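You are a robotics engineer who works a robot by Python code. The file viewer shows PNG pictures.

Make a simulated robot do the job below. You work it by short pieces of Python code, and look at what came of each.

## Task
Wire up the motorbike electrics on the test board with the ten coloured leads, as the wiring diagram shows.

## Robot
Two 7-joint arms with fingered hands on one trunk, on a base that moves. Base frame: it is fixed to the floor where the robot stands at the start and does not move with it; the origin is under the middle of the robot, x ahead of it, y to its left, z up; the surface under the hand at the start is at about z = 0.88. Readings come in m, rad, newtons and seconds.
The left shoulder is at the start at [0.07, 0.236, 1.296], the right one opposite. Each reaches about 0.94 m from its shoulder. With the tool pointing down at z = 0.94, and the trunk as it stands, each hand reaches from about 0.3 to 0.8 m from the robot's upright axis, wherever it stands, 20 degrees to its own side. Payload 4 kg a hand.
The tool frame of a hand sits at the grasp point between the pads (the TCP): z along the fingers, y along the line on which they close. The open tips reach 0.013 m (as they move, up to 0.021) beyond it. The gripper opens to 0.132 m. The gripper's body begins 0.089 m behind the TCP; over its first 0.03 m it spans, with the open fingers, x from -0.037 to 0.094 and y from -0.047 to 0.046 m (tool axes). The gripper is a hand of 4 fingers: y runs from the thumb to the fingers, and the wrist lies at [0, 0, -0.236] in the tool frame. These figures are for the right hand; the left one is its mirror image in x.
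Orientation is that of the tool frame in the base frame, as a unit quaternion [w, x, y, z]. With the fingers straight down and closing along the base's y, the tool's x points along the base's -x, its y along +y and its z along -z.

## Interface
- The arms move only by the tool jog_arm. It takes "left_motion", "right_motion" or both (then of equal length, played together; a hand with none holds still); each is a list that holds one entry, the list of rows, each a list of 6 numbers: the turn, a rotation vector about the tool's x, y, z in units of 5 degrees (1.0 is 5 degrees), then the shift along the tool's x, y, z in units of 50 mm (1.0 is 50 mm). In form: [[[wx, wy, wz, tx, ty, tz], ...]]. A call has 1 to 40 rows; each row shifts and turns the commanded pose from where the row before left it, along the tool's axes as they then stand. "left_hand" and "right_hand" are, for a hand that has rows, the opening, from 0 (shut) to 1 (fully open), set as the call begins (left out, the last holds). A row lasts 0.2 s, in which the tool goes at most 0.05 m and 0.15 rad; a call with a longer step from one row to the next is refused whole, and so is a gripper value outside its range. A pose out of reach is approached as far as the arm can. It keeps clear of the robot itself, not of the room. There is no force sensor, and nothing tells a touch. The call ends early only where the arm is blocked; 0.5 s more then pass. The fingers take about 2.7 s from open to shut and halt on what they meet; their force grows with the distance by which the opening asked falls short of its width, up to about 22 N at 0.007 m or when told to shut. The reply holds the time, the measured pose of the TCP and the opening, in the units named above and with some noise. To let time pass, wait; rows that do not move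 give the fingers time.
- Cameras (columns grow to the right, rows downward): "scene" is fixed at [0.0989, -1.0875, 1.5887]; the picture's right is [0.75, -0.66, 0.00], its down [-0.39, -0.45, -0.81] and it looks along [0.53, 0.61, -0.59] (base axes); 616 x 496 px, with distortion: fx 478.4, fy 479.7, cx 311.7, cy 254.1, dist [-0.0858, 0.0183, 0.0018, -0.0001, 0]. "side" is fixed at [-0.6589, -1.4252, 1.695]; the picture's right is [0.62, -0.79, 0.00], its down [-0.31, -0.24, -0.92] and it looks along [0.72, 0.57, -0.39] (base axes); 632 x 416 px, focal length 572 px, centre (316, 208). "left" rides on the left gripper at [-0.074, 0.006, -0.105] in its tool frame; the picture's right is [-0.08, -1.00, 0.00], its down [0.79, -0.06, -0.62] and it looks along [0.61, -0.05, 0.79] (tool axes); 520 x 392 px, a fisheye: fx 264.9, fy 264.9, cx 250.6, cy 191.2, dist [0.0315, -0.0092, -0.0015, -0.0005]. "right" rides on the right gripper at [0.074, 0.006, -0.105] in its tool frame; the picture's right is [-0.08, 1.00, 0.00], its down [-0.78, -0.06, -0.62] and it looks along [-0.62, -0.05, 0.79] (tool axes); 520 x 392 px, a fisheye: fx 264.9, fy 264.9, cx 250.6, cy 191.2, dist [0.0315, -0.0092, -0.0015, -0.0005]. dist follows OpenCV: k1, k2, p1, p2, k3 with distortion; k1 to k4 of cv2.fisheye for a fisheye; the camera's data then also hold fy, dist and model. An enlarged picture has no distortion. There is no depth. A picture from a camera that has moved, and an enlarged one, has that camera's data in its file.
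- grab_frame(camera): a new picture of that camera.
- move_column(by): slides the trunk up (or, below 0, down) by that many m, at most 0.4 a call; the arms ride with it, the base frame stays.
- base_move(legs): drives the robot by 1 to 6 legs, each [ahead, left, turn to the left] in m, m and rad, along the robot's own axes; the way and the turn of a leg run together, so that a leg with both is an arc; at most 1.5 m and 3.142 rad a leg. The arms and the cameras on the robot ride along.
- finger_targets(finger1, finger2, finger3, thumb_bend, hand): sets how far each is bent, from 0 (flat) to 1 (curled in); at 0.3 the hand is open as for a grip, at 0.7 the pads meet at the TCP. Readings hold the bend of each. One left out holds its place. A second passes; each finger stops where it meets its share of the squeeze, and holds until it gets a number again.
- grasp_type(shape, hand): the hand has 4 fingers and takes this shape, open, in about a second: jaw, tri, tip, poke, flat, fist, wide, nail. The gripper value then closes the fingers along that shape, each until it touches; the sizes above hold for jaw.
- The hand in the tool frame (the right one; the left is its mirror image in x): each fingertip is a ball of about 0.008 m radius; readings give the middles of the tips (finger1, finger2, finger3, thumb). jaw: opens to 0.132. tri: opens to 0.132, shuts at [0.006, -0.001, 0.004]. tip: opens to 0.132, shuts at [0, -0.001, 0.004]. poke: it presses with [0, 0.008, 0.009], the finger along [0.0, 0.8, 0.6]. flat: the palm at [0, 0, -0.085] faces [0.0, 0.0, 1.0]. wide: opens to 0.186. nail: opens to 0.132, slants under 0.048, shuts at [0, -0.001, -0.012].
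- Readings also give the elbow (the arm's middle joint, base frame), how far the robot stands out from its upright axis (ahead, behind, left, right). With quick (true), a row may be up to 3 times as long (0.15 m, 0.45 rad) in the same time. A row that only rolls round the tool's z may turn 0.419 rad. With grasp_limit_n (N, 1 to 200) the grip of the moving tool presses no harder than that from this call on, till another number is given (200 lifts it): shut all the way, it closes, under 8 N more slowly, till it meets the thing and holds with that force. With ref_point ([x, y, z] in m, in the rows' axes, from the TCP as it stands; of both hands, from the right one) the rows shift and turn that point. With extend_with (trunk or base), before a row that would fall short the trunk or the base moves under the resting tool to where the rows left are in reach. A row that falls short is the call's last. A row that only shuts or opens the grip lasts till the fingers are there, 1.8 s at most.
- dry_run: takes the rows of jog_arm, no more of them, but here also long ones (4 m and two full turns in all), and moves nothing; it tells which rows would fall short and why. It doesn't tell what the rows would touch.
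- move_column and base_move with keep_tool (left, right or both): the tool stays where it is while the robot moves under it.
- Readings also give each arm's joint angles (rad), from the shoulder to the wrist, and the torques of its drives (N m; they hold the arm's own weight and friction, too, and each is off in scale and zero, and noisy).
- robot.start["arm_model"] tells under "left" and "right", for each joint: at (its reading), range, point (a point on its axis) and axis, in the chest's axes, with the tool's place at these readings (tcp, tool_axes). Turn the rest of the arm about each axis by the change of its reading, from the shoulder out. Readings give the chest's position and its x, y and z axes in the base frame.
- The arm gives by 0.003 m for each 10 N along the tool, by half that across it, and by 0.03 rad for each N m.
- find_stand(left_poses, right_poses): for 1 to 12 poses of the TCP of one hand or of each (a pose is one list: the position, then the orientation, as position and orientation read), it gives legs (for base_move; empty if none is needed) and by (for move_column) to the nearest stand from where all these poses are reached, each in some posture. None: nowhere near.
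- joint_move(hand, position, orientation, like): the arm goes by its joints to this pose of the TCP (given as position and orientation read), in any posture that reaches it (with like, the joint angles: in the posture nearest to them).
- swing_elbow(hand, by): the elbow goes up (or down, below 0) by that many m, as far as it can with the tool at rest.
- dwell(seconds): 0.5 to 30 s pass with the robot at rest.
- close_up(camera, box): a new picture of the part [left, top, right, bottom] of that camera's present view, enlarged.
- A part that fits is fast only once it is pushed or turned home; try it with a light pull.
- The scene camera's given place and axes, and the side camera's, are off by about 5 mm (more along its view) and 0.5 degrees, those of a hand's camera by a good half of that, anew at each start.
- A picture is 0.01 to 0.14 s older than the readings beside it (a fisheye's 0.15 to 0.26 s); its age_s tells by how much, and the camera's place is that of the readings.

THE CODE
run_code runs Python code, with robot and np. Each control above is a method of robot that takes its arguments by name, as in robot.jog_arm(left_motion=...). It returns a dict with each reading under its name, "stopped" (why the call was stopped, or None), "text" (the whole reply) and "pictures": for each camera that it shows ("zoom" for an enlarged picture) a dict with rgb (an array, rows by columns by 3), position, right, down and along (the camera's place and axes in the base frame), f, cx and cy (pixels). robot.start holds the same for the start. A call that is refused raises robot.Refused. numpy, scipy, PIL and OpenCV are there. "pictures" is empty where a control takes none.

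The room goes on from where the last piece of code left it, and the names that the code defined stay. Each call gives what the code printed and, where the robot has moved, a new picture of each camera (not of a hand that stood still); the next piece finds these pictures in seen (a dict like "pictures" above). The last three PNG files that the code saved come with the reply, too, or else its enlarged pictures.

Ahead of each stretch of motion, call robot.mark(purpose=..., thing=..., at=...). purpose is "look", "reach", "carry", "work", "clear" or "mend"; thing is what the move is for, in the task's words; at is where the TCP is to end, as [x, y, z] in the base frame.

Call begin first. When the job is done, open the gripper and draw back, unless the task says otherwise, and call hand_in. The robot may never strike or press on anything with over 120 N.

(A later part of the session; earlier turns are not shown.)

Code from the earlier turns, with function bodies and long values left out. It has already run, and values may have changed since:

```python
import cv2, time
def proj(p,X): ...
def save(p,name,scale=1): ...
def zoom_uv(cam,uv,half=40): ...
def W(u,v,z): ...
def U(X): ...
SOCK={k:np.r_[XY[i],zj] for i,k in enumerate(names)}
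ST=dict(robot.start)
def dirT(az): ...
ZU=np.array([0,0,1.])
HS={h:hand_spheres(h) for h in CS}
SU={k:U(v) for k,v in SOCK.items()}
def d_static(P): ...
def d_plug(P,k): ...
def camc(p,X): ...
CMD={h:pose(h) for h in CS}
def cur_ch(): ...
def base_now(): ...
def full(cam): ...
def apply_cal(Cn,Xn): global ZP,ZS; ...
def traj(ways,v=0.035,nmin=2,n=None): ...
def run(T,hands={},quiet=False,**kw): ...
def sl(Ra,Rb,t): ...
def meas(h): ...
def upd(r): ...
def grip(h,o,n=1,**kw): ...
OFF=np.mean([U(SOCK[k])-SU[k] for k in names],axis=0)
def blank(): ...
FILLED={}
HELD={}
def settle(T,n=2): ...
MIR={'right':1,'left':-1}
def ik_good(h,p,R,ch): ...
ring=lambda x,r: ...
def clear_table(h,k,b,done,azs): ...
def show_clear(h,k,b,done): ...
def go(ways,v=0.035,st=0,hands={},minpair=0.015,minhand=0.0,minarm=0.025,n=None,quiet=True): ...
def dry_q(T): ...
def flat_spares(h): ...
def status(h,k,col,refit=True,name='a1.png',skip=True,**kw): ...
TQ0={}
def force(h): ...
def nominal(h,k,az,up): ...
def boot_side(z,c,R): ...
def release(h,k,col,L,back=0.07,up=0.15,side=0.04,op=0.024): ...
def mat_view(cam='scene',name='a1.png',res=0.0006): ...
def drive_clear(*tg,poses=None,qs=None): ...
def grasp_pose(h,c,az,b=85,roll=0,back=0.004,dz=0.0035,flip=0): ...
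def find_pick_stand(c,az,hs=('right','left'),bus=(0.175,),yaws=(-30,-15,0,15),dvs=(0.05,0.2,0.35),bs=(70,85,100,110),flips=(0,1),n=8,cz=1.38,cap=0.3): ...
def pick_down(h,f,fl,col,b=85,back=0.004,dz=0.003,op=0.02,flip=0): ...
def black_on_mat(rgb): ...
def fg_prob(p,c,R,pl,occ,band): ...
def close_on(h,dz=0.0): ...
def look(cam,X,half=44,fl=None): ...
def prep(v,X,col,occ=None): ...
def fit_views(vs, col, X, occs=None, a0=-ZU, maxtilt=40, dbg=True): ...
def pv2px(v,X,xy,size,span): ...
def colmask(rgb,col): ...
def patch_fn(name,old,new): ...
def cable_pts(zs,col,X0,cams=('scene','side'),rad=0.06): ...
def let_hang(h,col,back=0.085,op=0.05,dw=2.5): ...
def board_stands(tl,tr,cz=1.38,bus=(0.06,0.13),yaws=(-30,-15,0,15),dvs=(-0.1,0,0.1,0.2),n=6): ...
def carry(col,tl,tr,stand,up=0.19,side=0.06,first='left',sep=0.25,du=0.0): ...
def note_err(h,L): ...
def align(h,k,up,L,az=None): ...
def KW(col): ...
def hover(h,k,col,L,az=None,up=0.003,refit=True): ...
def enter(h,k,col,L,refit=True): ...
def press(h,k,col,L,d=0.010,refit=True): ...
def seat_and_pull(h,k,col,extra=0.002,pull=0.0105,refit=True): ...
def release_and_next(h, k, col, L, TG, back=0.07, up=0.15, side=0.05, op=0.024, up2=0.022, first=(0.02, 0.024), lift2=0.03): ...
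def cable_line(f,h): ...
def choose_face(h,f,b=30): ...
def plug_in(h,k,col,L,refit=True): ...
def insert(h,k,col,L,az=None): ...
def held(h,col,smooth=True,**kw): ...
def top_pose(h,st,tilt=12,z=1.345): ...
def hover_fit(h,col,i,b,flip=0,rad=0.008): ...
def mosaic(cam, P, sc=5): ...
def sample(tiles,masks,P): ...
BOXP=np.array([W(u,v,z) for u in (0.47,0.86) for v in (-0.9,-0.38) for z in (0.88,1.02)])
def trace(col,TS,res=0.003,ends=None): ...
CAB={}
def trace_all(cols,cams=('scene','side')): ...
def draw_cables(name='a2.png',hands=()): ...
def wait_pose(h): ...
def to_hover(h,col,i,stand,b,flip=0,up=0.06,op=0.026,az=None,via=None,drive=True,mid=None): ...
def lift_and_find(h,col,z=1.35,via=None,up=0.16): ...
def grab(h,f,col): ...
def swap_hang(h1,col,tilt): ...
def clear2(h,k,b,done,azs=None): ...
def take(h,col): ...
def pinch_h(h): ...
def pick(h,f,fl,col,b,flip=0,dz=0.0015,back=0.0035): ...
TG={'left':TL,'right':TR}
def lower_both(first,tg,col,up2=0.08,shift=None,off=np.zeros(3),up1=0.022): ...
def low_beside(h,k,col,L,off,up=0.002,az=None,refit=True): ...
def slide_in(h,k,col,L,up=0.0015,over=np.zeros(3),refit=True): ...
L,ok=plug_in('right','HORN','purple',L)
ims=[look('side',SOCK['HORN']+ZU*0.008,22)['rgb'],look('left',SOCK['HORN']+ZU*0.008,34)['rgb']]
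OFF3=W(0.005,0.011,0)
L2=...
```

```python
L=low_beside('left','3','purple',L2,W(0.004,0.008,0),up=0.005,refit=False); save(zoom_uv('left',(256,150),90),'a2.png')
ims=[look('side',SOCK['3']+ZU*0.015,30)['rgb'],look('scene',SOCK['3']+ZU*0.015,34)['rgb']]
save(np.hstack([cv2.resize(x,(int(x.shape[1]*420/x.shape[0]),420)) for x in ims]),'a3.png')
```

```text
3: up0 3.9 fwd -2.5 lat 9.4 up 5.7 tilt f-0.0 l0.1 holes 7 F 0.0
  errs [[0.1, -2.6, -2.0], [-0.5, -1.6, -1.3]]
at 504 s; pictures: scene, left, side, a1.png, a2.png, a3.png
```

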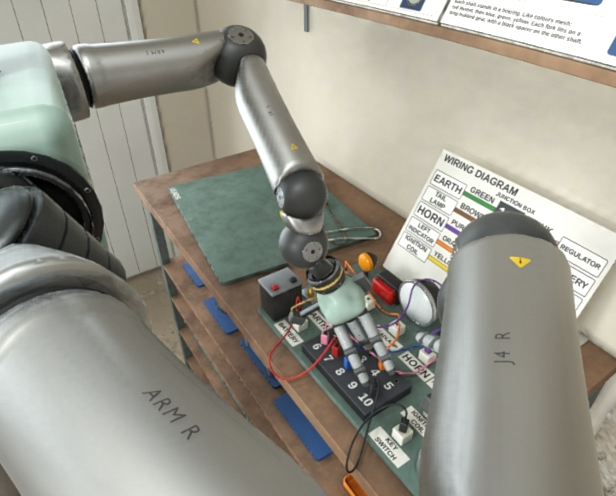

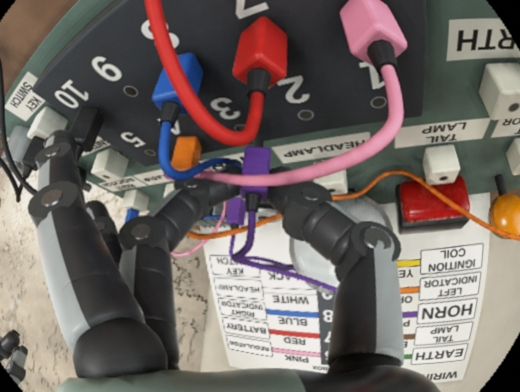

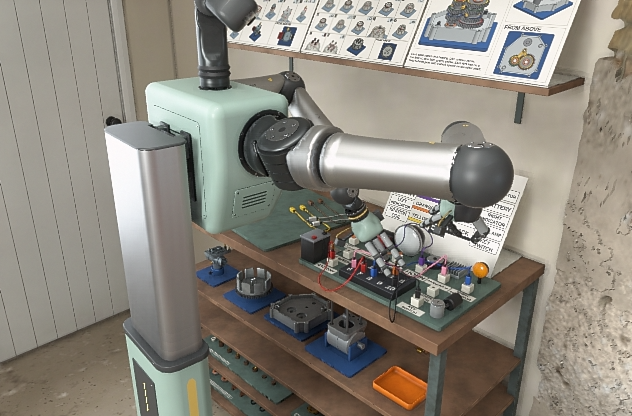

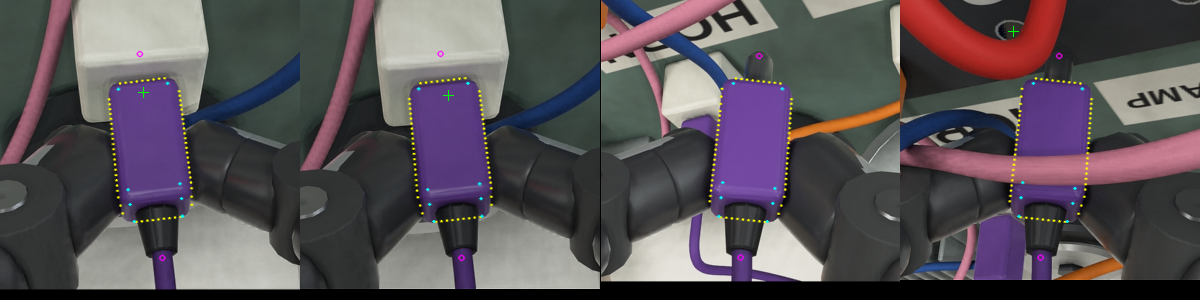

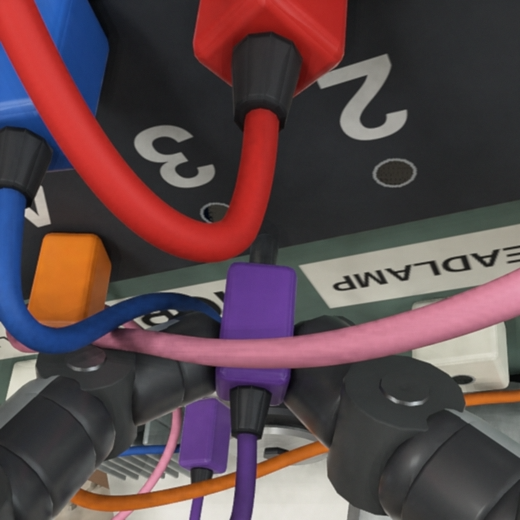

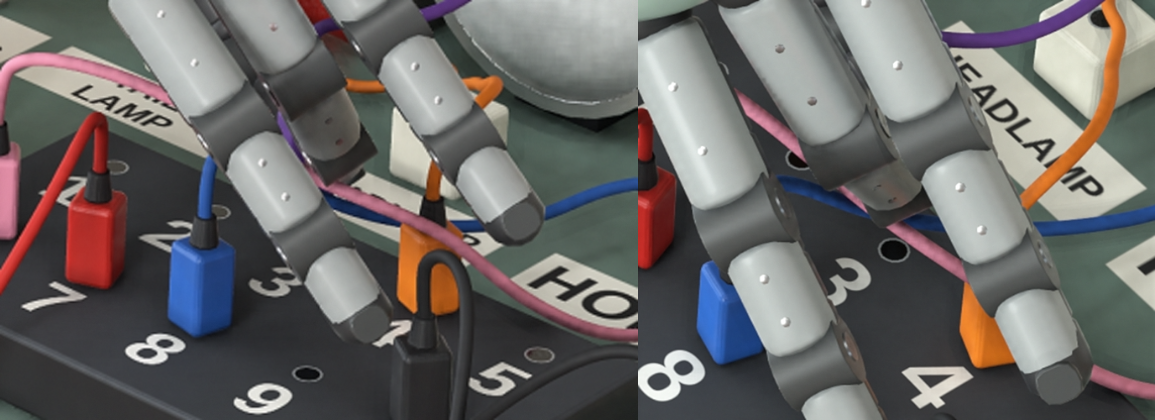

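```python
L=slide_in('left','3','purple',L,up=0.0025,refit=False)
```

```text
3: up0 3.3 fwd -1.0 lat 0.4 up 3.9 tilt f-0.1 l0.1 holes 8 F 2.4
at 505 s; pictures: scene, left, side, a1.png, a2.png
```

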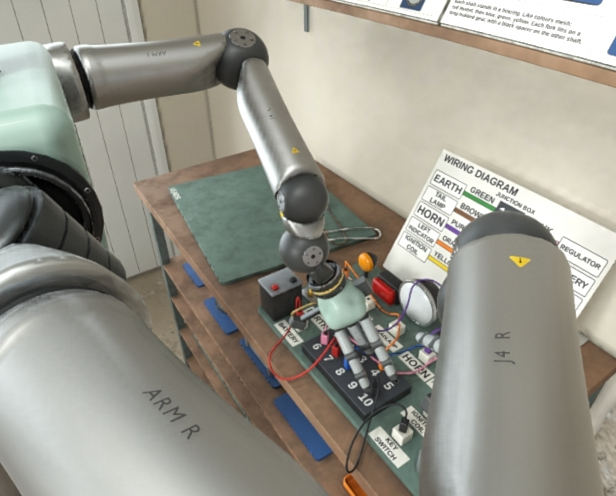

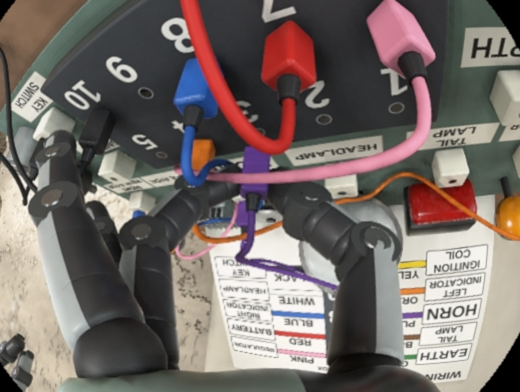

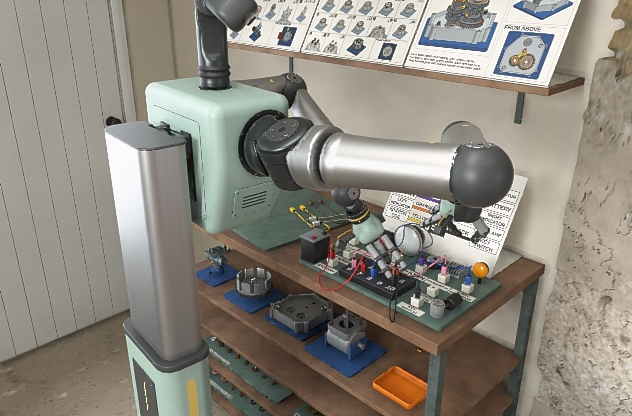

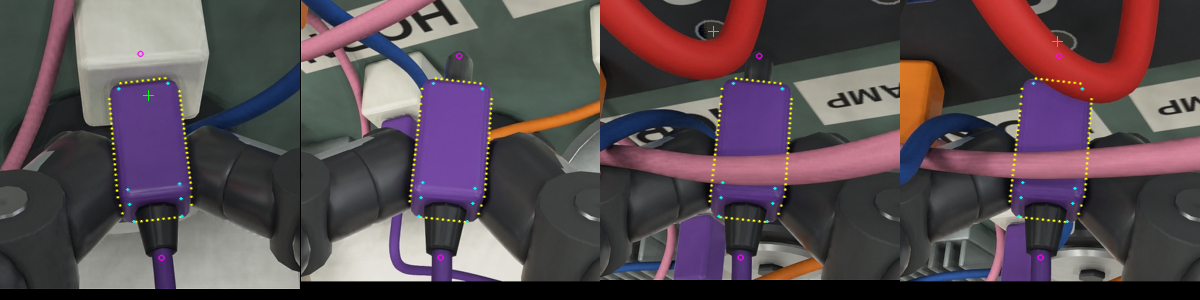

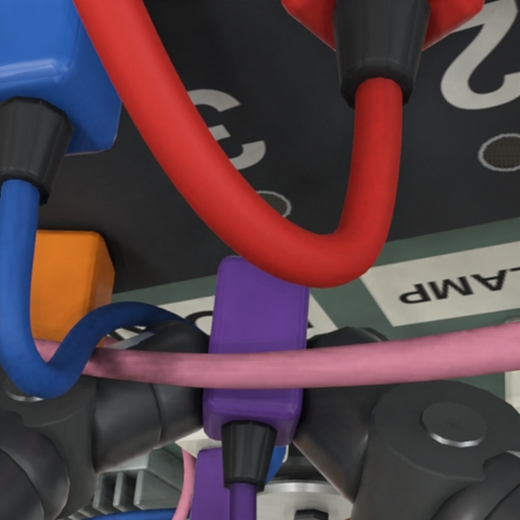

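```python
L=enter('left','3','purple',L,refit=False); save(zoom_uv('left',(256,150),70),'a2.png'); print(ST['left_fingertips'])
```

```text
3: up0 -3.2 fwd -0.1 lat -0.1 up -3.2 tilt f0.6 l-0.4 holes 6 F 4.5
[[-0.0232, 0.095, -0.0061], [-0.0003, 0.0116, 0.004], [0.0232, 0.0911, -0.0034], [-0.0001, -0.0119, 0.0035]]
at 506 s; pictures: scene, left, side, a1.png, a2.png
```

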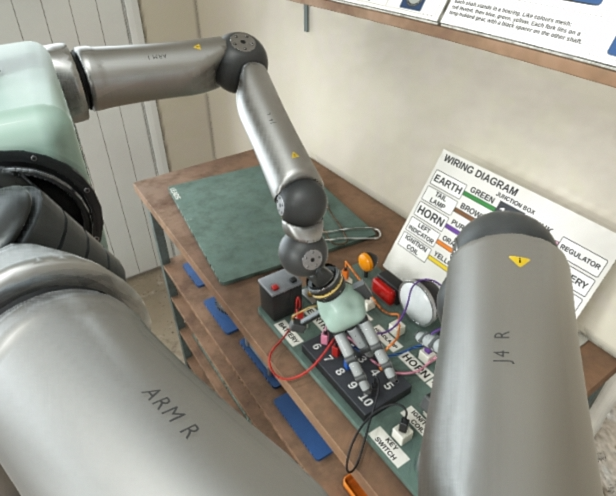

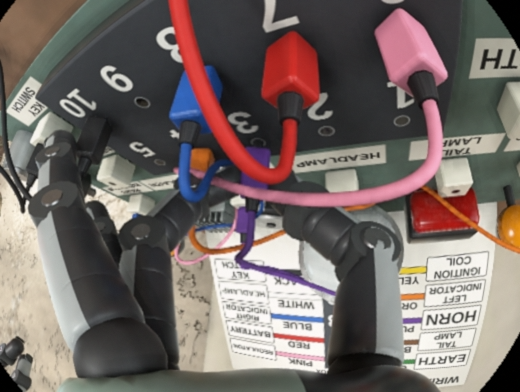

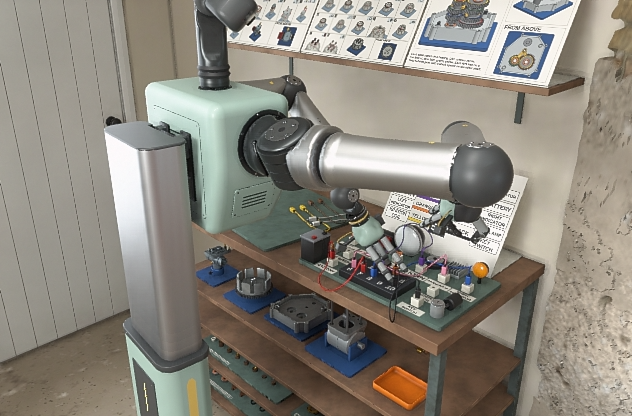

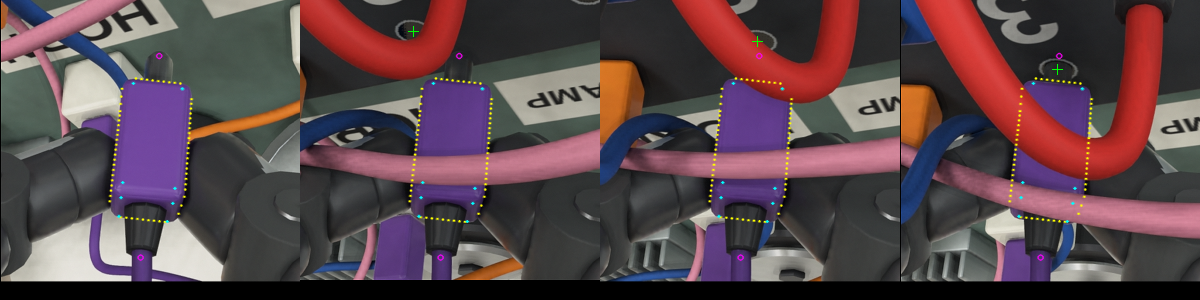

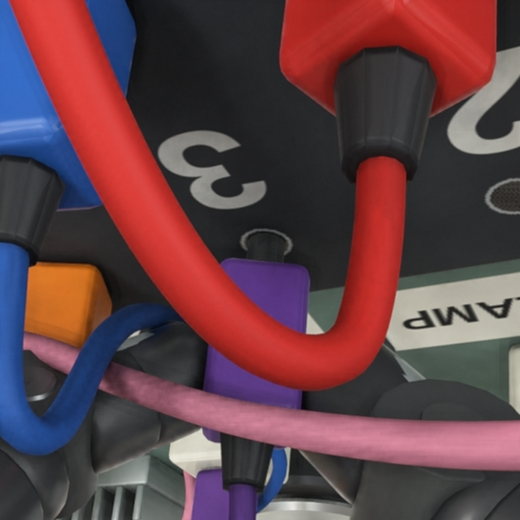

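```python
L=press('left','3','purple',L,d=0.0105,refit=False); save(zoom_uv('left',(256,150),70),'a2.png'); print(ST['left_fingertips'])
```

```text
3: up0 -10.0 fwd 1.0 lat 0.1 up -10.6 tilt f0.7 l-0.5 holes 6 F 10.8
[[-0.0232, 0.095, -0.0061], [-0.0003, 0.0116, 0.004], [0.0232, 0.0911, -0.0034], [-0.0001, -0.0119, 0.0035]]
at 507 s; pictures: scene, left, side, a1.png, a2.png
```

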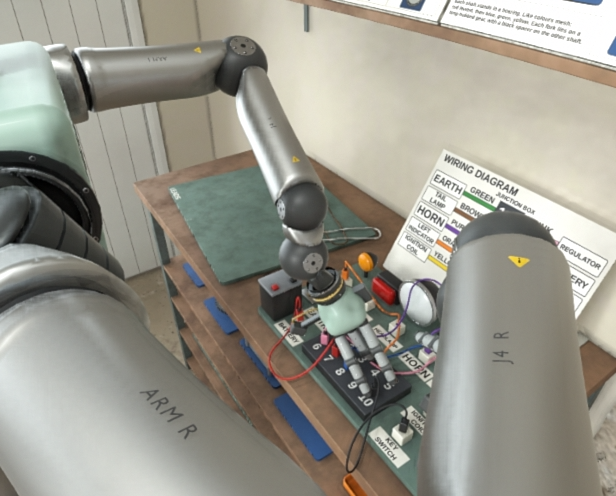

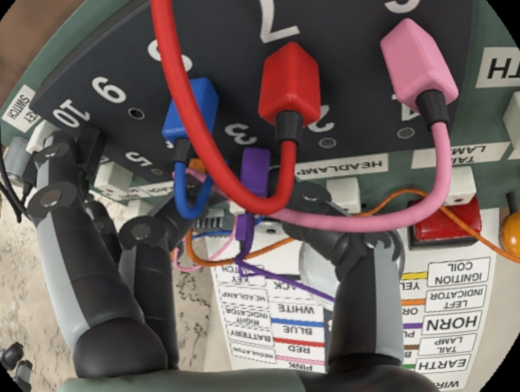

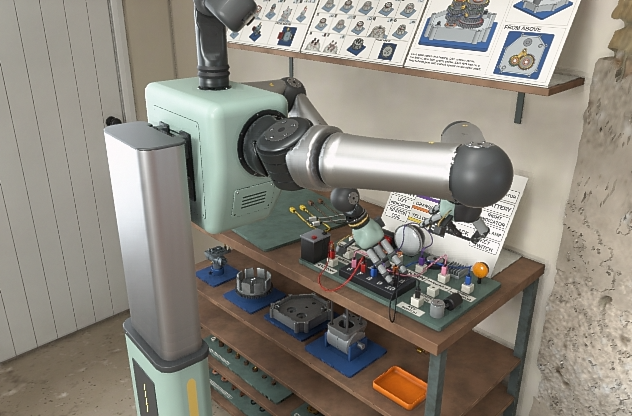

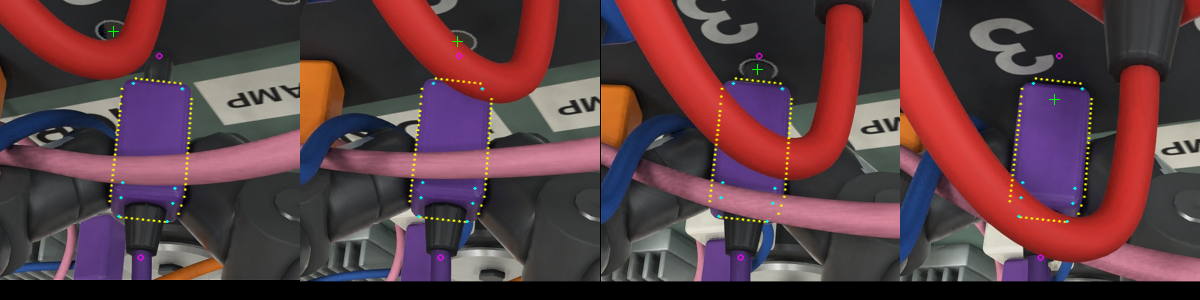

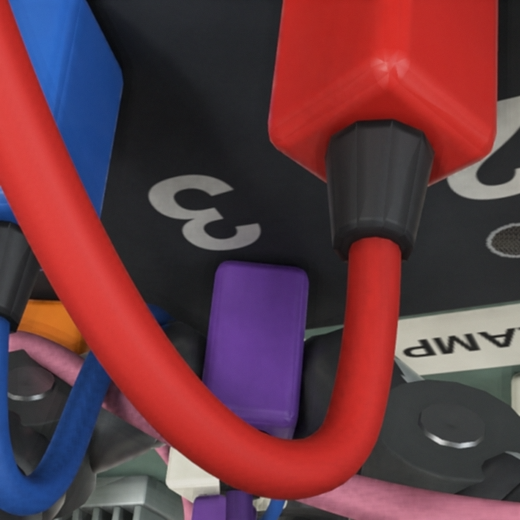

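```python
L=seat_and_pull('left','3','purple',extra=0.0025,pull=0.0112,refit=False); save(zoom_uv('left',(256,150),70),'a2.png')
```

```text
pressed 15.4
  3: up0 -9.2 fwd 0.2 lat -0.2 up -9.3 tilt f0.2 l-0.4 holes 6 F -4.5
at 509 s; pictures: scene, side, a1.png, a2.png
```

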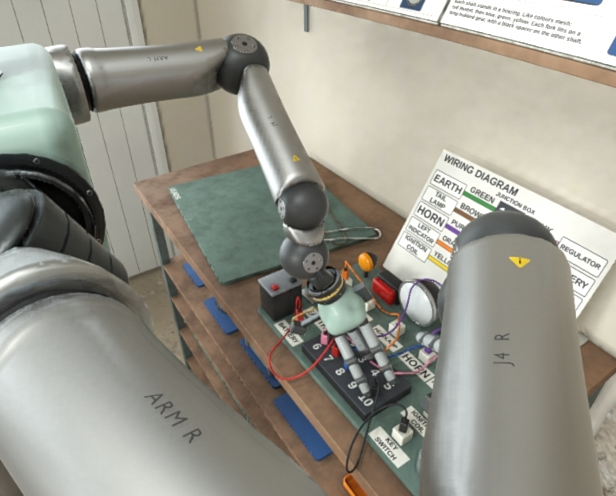

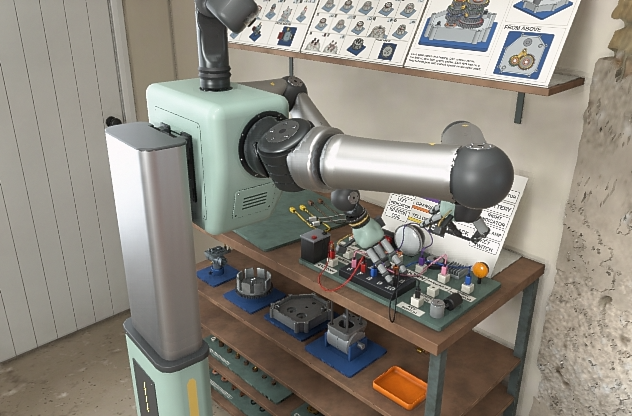

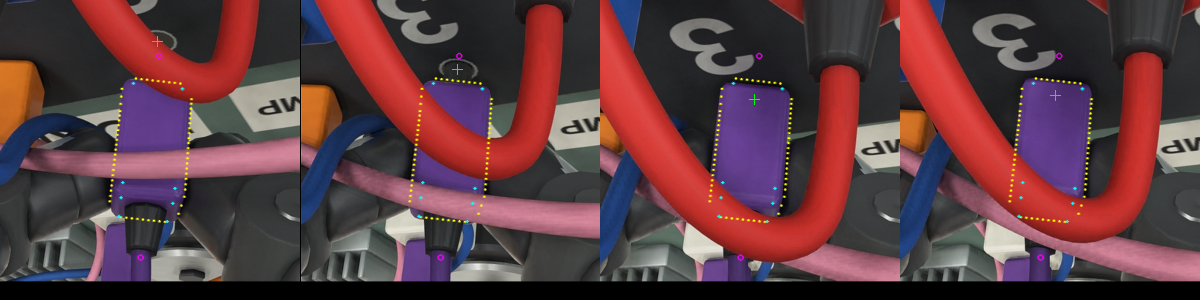

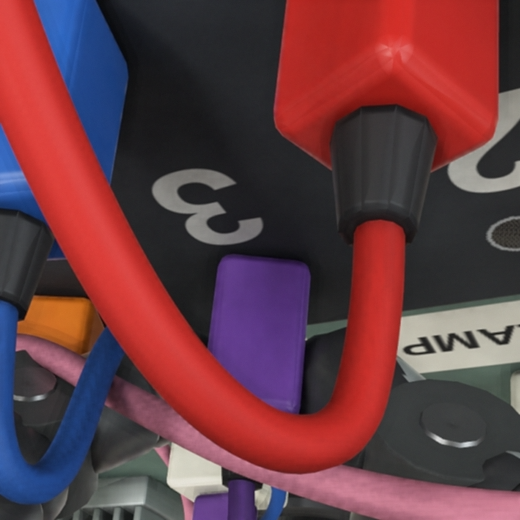

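```python
def release(h,k,col,L,back=0.07,up=0.15,side=0.04,op=0.024,first=(0.022,0.022)):
    p,R=CMD[h]; hz=L['hz']; end=p-hz*back+ZU*up-dirT(base_now()[2]+90)*MIR[h]*side
    robot.mark(purpose='clear',thing=f'{col} plug in socket {k}',at=[float(x) for x in end])
    grip(h,op/0.132); FILLED[k]=col; HELD.pop(h,None); TQ0.pop(h,None)
    return go({h:[(p-hz*first[0]+ZU*first[1],R),(end,R)]},v=0.026,st=1,minhand=-0.004,minpair=0.005)
r=release('left','3','purple',L,back=0.07,up=0.18,side=0.06,op=0.021,first=(0.014,0.06))
b=look('scene',SOCK['3']+ZU*0.03,110)['rgb']; c=look('side',SOCK['3']+ZU*0.03,90)['rgb']
save(np.hstack([cv2.resize(x,(int(x.shape[1]*480/x.shape[0]),480)) for x in (b,c)]),'a1.png')
```

```text
grip left t 510.1 open 0.0239 [0.01, 0.62, 0.01, 0.64] [-0.0008, 0.0219, 0.0047] [0.0, -0.0198, 0.0044]
at 513 s; pictures: scene, left, side, a1.png
```

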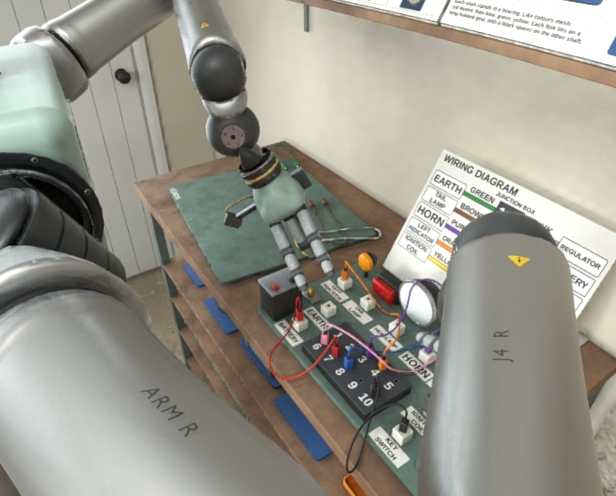

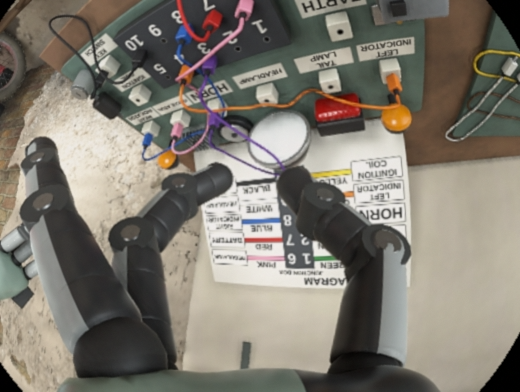

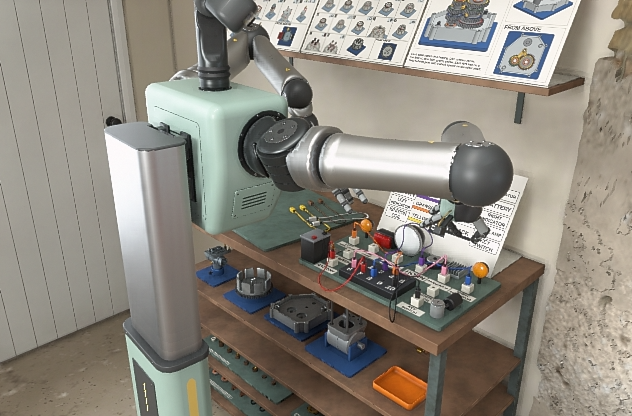

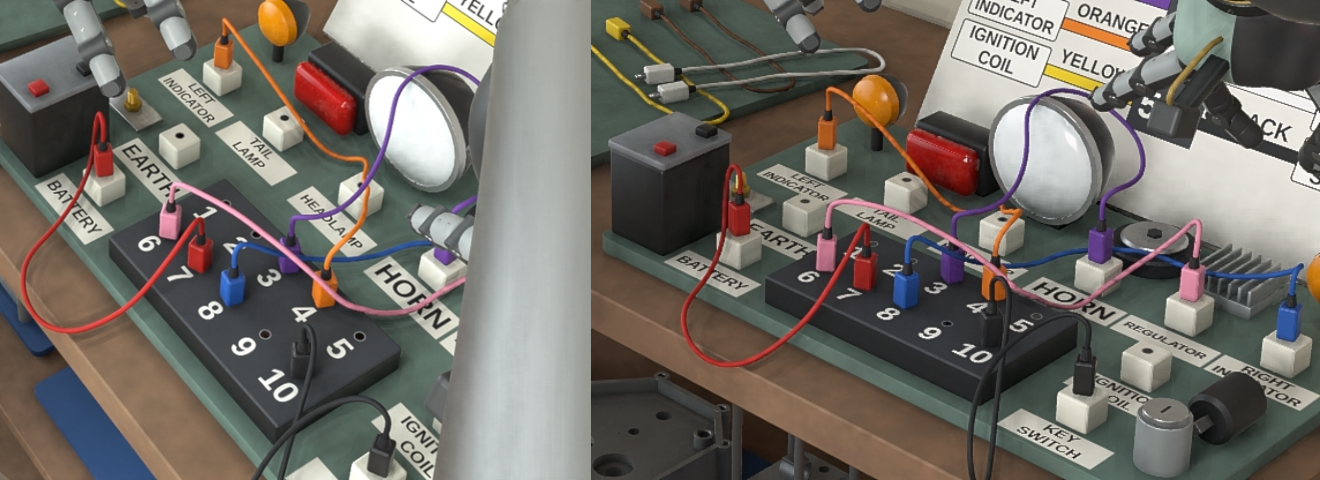

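```python
X=W(0.745,-0.57,ZS)
ims=[look('scene',X,36)['rgb'],look('side',X,30)['rgb'],look('left',X,62)['rgb']]
save(np.hstack([cv2.resize(x,(int(x.shape[1]*480/x.shape[0]),480)) for x in ims]),'a1.png')
TS={c:mosaic(c,BOXP) for c in ('scene','side')}; fl=full('left'); TS['left']=[look('left',W(u,v,ZS+0.01),70,fl) for u,v in ((0.74,-0.56),(0.74,-0.46),(0.68,-0.65),(0.77,-0.68))]
for col in ('orange','purple'): CAB[col]=trace(col,TS,res=0.0025)
draw_cables(); print(np.round(np.c_[CAB['orange'][::4,:2],(CAB['orange'][::4,2]-ZS)*1000],3))
```

```text
orange len 0.359 cost 0.08 zmax 0.967
purple len 0.363 cost 0.34 zmax 1.0
[[  0.74   -0.431  37.291]
 [  0.74   -0.436  45.334]
 [  0.739  -0.446  48.325]
 [  0.738  -0.456  47.323]
 [  0.738  -0.466  43.371]
 [  0.738  -0.476  40.025]
 [  0.738  -0.486  36.27 ]
 [  0.739  -0.496  28.33 ]
 [  0.743  -0.506  18.352]
 [  0.745  -0.516   8.352]
 [  0.749  -0.526  -1.626]
 [  0.751  -0.536  -9.929]
 [  0.753  -0.546 -14.014]
 [  0.756  -0.556 -14.148]
 [  0.765  -0.566 -14.145]
 [  0.771  -0.576 -12.711]
 [  0.762  -0.585  -5.196]
 [  0.753  -0.593  -0.435]
 [  0.743  -0.601   6.216]
 [  0.733  -0.611  13.241]
 [  0.725  -0.621  18.374]
 [  0.715  -0.63   24.935]
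 [  0.705  -0.638  31.148]
 [  0.695  -0.648  38.716]
 [  0.685  -0.655  46.27 ]
 [  0.675  -0.662  49.913]
 [  0.665  -0.667  50.825]
 [  0.655  -0.668  47.831]
 [  0.648  -0.668  38.874]]
at 513 s; pictures: a1.png, a2.png
```

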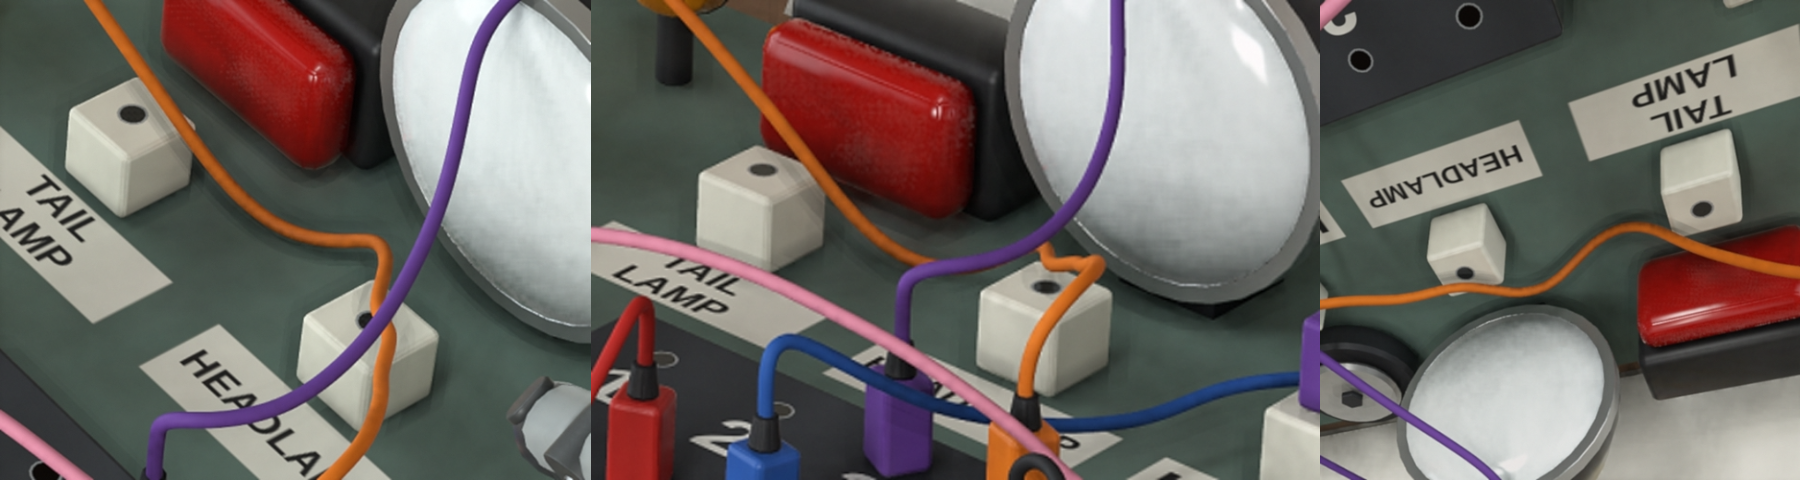

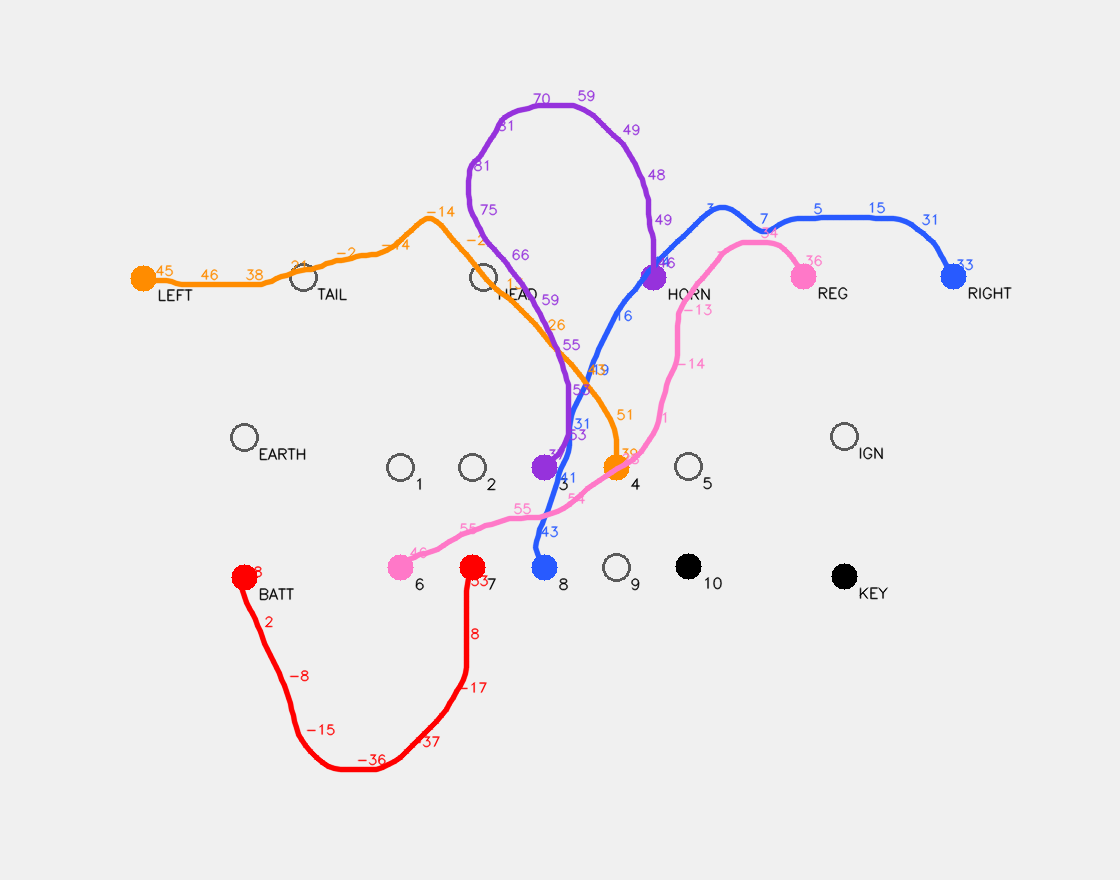

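```python
print(OFF, SU['HEAD'], ZS)
V=[look('scene',X,36),look('side',X,30),look('left',X,62)]
def wire(v,im,pts,col,closed=False):
    cv2.polylines(im,[np.int32(proj(v,np.array([W(*q) for q in pts]))*16)],closed,col,1,cv2.LINE_AA,4)
def boxw(v,im,a,b,col):
    for z in (a[2],b[2]): wire(v,im,[(a[0],a[1],z),(a[0],b[1],z),(b[0],b[1],z),(b[0],a[1],z)],col,True)
    for x in (a[0],b[0]):
        for y in (a[1],b[1]): wire(v,im,[(x,y,a[2]),(x,y,b[2])],col)
ims=[]
for v in V:
    im=v['rgb'].copy(); boxw(v,im,np.array([0.79,-0.545,0.889])+OFF,np.array([0.835,-0.475,0.93])+OFF,(0,255,255))
    q=U(SOCK['TAIL']); boxw(v,im,q-[0.0105,0.0105,0.0225],q+[0.0105,0.0105,0],(255,0,255))
    t=np.linspace(0,2*np.pi,40); wire(v,im,[(0.795,-0.602+0.043*np.cos(a),0.942+0.043*np.sin(a)) for a in t],(0,0,255))
    ims.append(cv2.resize(im,(int(im.shape[1]*520/im.shape[0]),520)))
save(np.hstack(ims),'a1.png')
```

```text
[-0.0063  0.0003  0.0052] [ 0.7483 -0.6023  0.9115] 0.9166475635342912
at 513 s; pictures: a1.png
```

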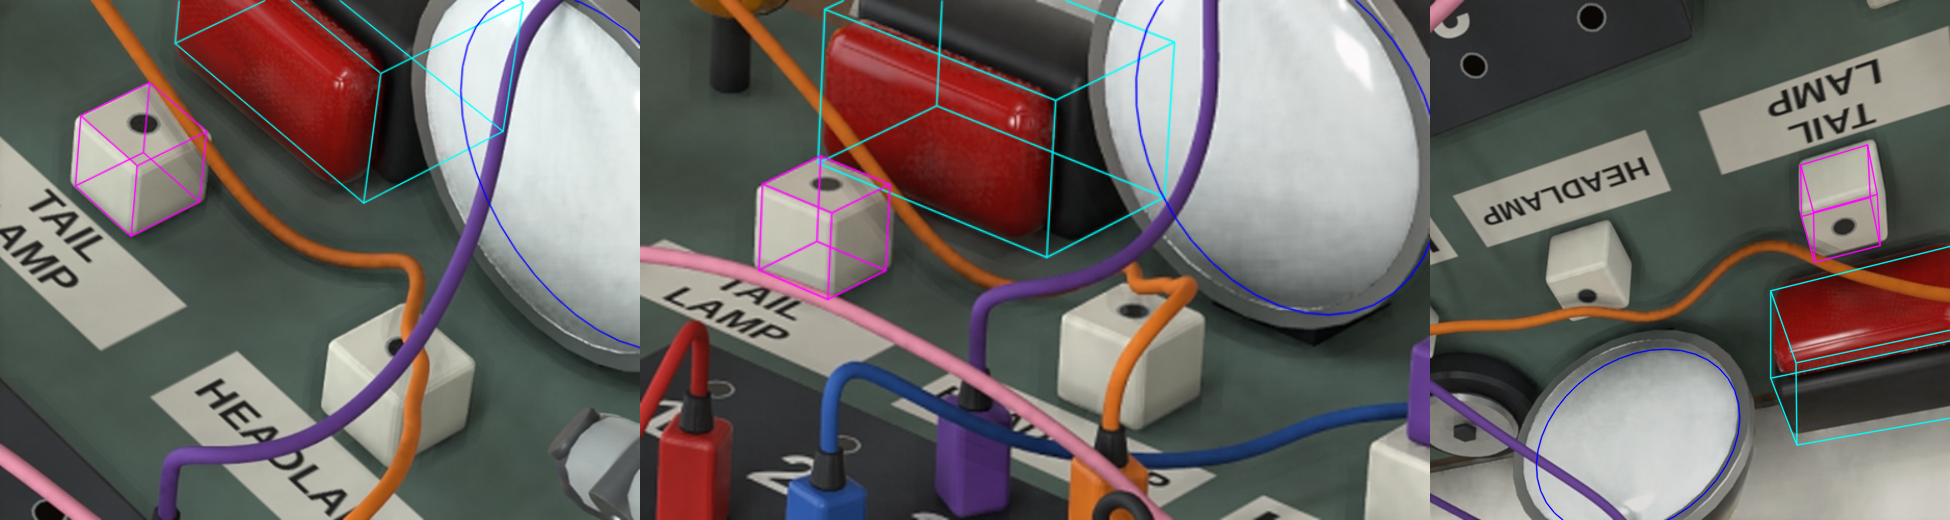

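```python
def rake_R(roll=43,yaw=0):
    r=np.radians(roll); x=dirT(-90+yaw); z=dirT(yaw)*np.sin(r)-ZU*np.cos(r); return np.c_[x,np.cross(z,x),z]
TIP3=np.array([0.0228,0.102,-0.0118])
def rake_pose(u,v,dz,roll=43,yaw=0): R=rake_R(roll,yaw); return W(u,v,ZS+dz)-R@TIP3,R
S0=HS['left'].copy(); isf1=(np.abs(S0[:,0]+0.023)<1e-6); f2=S0[(np.abs(S0[:,0])<1e-9)&(S0[:,1]>0)&(S0[:,2]>-0.09)]+[-0.023,0,0,0]; SR=np.vstack([S0[~isf1],f2])
def rake_clear(p,R):
    P=U(SR[:,:3]@R.T+p)-OFF; d=d_static(P)-SR[:,3]; i=np.argsort(d)[:3]; pl=min((d_plug(P,j)-SR[:,3]).min() for j in FILLED)
    cb={c:round(float((np.linalg.norm((P+OFF)[:,None]-X_[None],axis=2)-SR[:,3:4]).min()*1000-2)) for c,X_ in CAB.items() if c in('purple','pink','blue','orange')}
    return [(round(float(d[j]*1000),1),np.round(SR[j,:3]*1000).astype(int).tolist()) for j in i],round(float(pl*1000)),cb
for q in ((0.768,-0.538,0.03),(0.768,-0.538,-0.012),(0.745,-0.548,-0.012),(0.69,-0.553,-0.011),(0.70,-0.553,0.03)):
    p,R=rake_pose(*q); m,qq=ik_good('left',p,R,cur_ch()); print(q,rake_clear(p,R),round(m,2),None if qq is None else np.round(qq,1))
print(ST['left_fingertips'],ST['left_bend']); blank()
```

```text
(0.768, -0.538, 0.03) ([(8.7, [23, 100, -10]), (12.1, [23, 73, -42]), (12.2, [23, 82, -31])], 79, {'blue': 128, 'orange': 29, 'pink': 154, 'purple': 46}) 0.45 [ 1.5  0.3 -1.8  1.5 -1.  -0.8 -0.4]
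(0.768, -0.538, -0.012) ([(1.9, [23, 100, -10]), (4.5, [23, 91, -21]), (4.7, [23, 82, -31])], 61, {'blue': 126, 'orange': 8, 'pink': 142, 'purple': 44}) 0.56 [ 1.4  0.3 -1.8  1.4 -0.9 -0.8 -0.5]
(0.745, -0.548, -0.012) ([(1.9, [23, 100, -10]), (6.7, [0, 17, 4]), (6.7, [-23, 17, 4])], 59, {'blue': 107, 'orange': -5, 'pink': 118, 'purple': 42}) 0.5 [ 1.4  0.3 -1.8  1.5 -1.  -0.9 -0.4]
(0.69, -0.553, -0.011) ([(2.9, [23, 100, -10]), (13.7, [0, -27, -12]), (13.7, [0, -27, -12])], 59, {'blue': 82, 'orange': 4, 'pink': 73, 'purple': 51}) 0.33 [ 1.4  0.2 -1.9  1.6 -1.1 -0.9 -0.2]
(0.7, -0.553, 0.03) ([(18.3, [0, 17, 4]), (22.1, [0, 22, -4]), (27.6, [0, 27, -12])], 76, {'blue': 87, 'orange': 38, 'pink': 85, 'purple': 54}) 0.28 [ 1.5  0.2 -1.9  1.7 -1.2 -0.8 -0.1]
[[-0.0228, 0.1022, -0.0121], [0.0007, 0.0197, 0.0067], [0.0229, 0.1034, -0.0132], [0.0, -0.0198, 0.0044]] [0.01, 0.63, 0.01, 0.64]
at 513 s; pictures: none, as the robot has not moved
```

```python
p,R=rake_pose(0.768,-0.538,0.035)
robot.mark(purpose='reach',thing='orange lead lying on the HEADLAMP socket',at=[float(x) for x in rake_pose(0.768,-0.538,-0.012)[0]])
upd(robot.finger_targets(finger1=0.72,finger2=0.72,finger3=0.0,thumb_bend=0.52,hand='left')); print(ST['left_fingertips'])
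r=go({'left':[(p+ZU*0.06+W(-0.03,0,0),sl(CMD['left'][1],R,0.85)),(p,R)]},v=0.03,st=2,quiet=False)
def rake_view(name='a1.png'):
    pm,Rm=meas('left'); t=pm+Rm@np.array(ST['left_fingertips'][2]); print('tip',np.round(U(t)-[0,0,ZS],4)); ims=[]
    for v in (look('scene',W(0.735,-0.56,ZS+0.01),46),look('side',W(0.735,-0.56,ZS+0.01),38),look('left',t-ZU*0.01,80)):
        im=v['rgb'].copy(); u=proj(v,t); cv2.circle(im,(int(u[0]),int(u[1])),int(0.008*v['f']/camc(v,t)[2]),(0,255,255),1,cv2.LINE_AA); ims.append(cv2.resize(im,(int(im.shape[1]*480/im.shape[0]),480)))
    save(np.hstack(ims),name); return t
t=rake_view()
```

```text
[[-0.0233, 0.0625, 0.0093], [0.0006, 0.0045, 0.0029], [0.0227, 0.1045, -0.0132], [0.0009, -0.0401, 0.0038]]
 sim left jm,arm,hand,err [0.178 0.168 0.012 0.   ] [ 1.39  0.3  -1.66  1.46 -1.06 -0.85 -0.5 ]
 sim rows 19 pair 0.143
 ran left t 518.4 err [ 0.8 -1.3 -0.4] 0.16 open 0.0346 q [ 1.73  0.14 -2.2   1.51 -0.89 -0.56 -0.11]
tip [ 0.764  -0.5376  0.0349]
at 518 s; pictures: scene, left, side, a1.png
```

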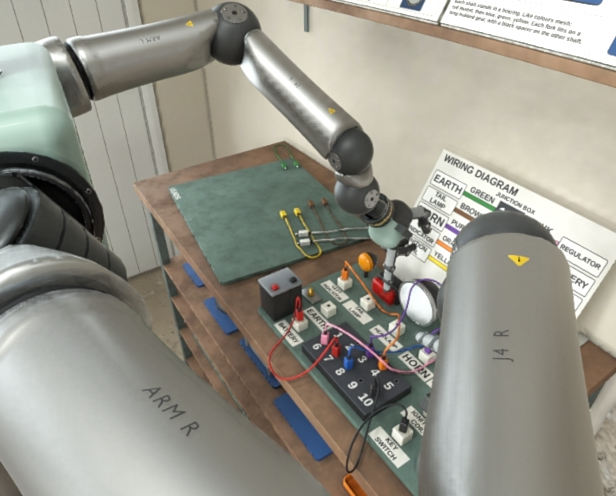

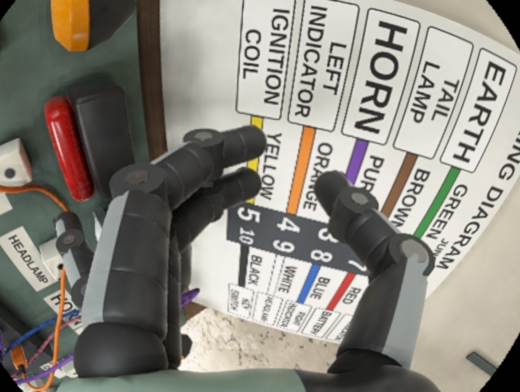

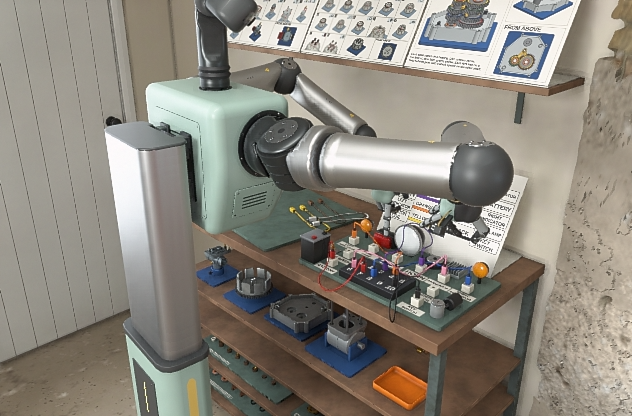

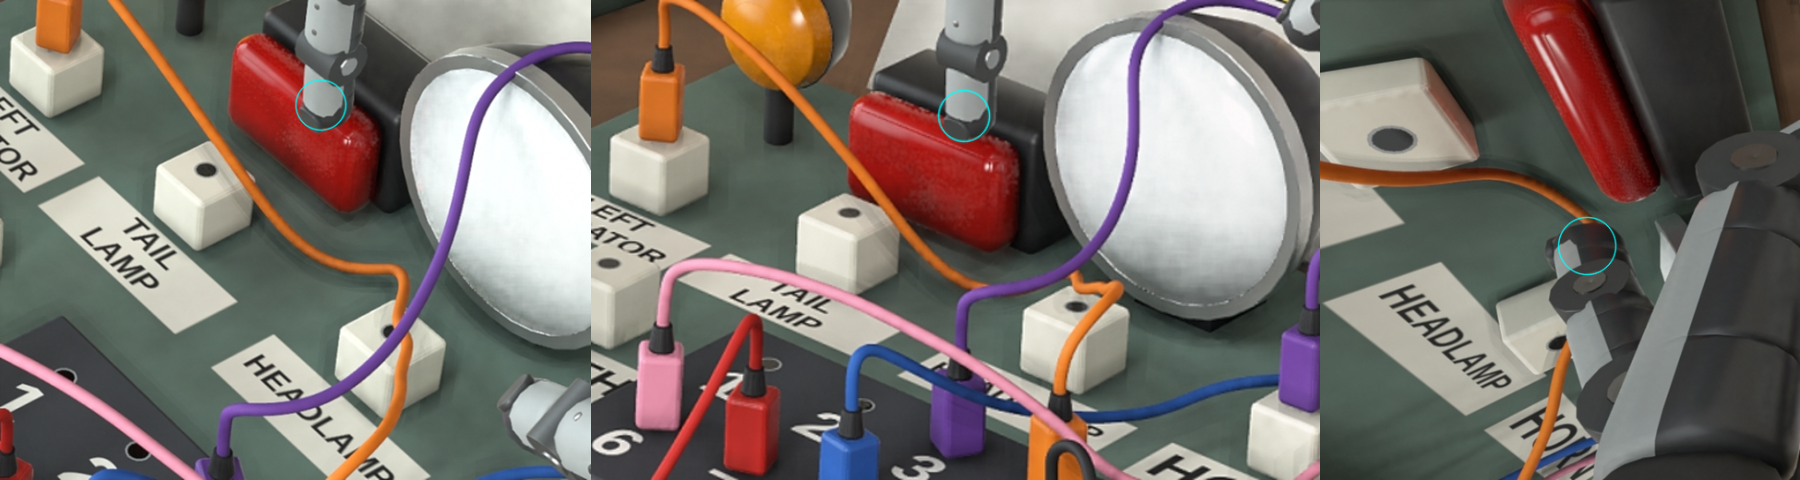

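```python
print(ST['left_fingertips'],ST['left_bend'])
d=W(0.7685,-0.538,ZS)-t; d[2]=0; p,R=CMD['left']; dz=t[2]-(ZS-0.0115)
r=run(settle(traj({'left':[(p+d-ZU*0.012,R),(p+d-ZU*dz,R)]},v=0.014)),quiet=True); t=rake_view()
```

```text
[[-0.023, 0.0044, 0.0019], [0.0006, 0.0045, 0.0029], [0.0227, 0.1045, -0.0132], [0.0009, -0.0401, 0.0038]] [0.72, 0.72, 0.0, 0.51]
tip [ 0.7608 -0.5392 -0.0121]
at 520 s; pictures: scene, left, side, a1.png
```

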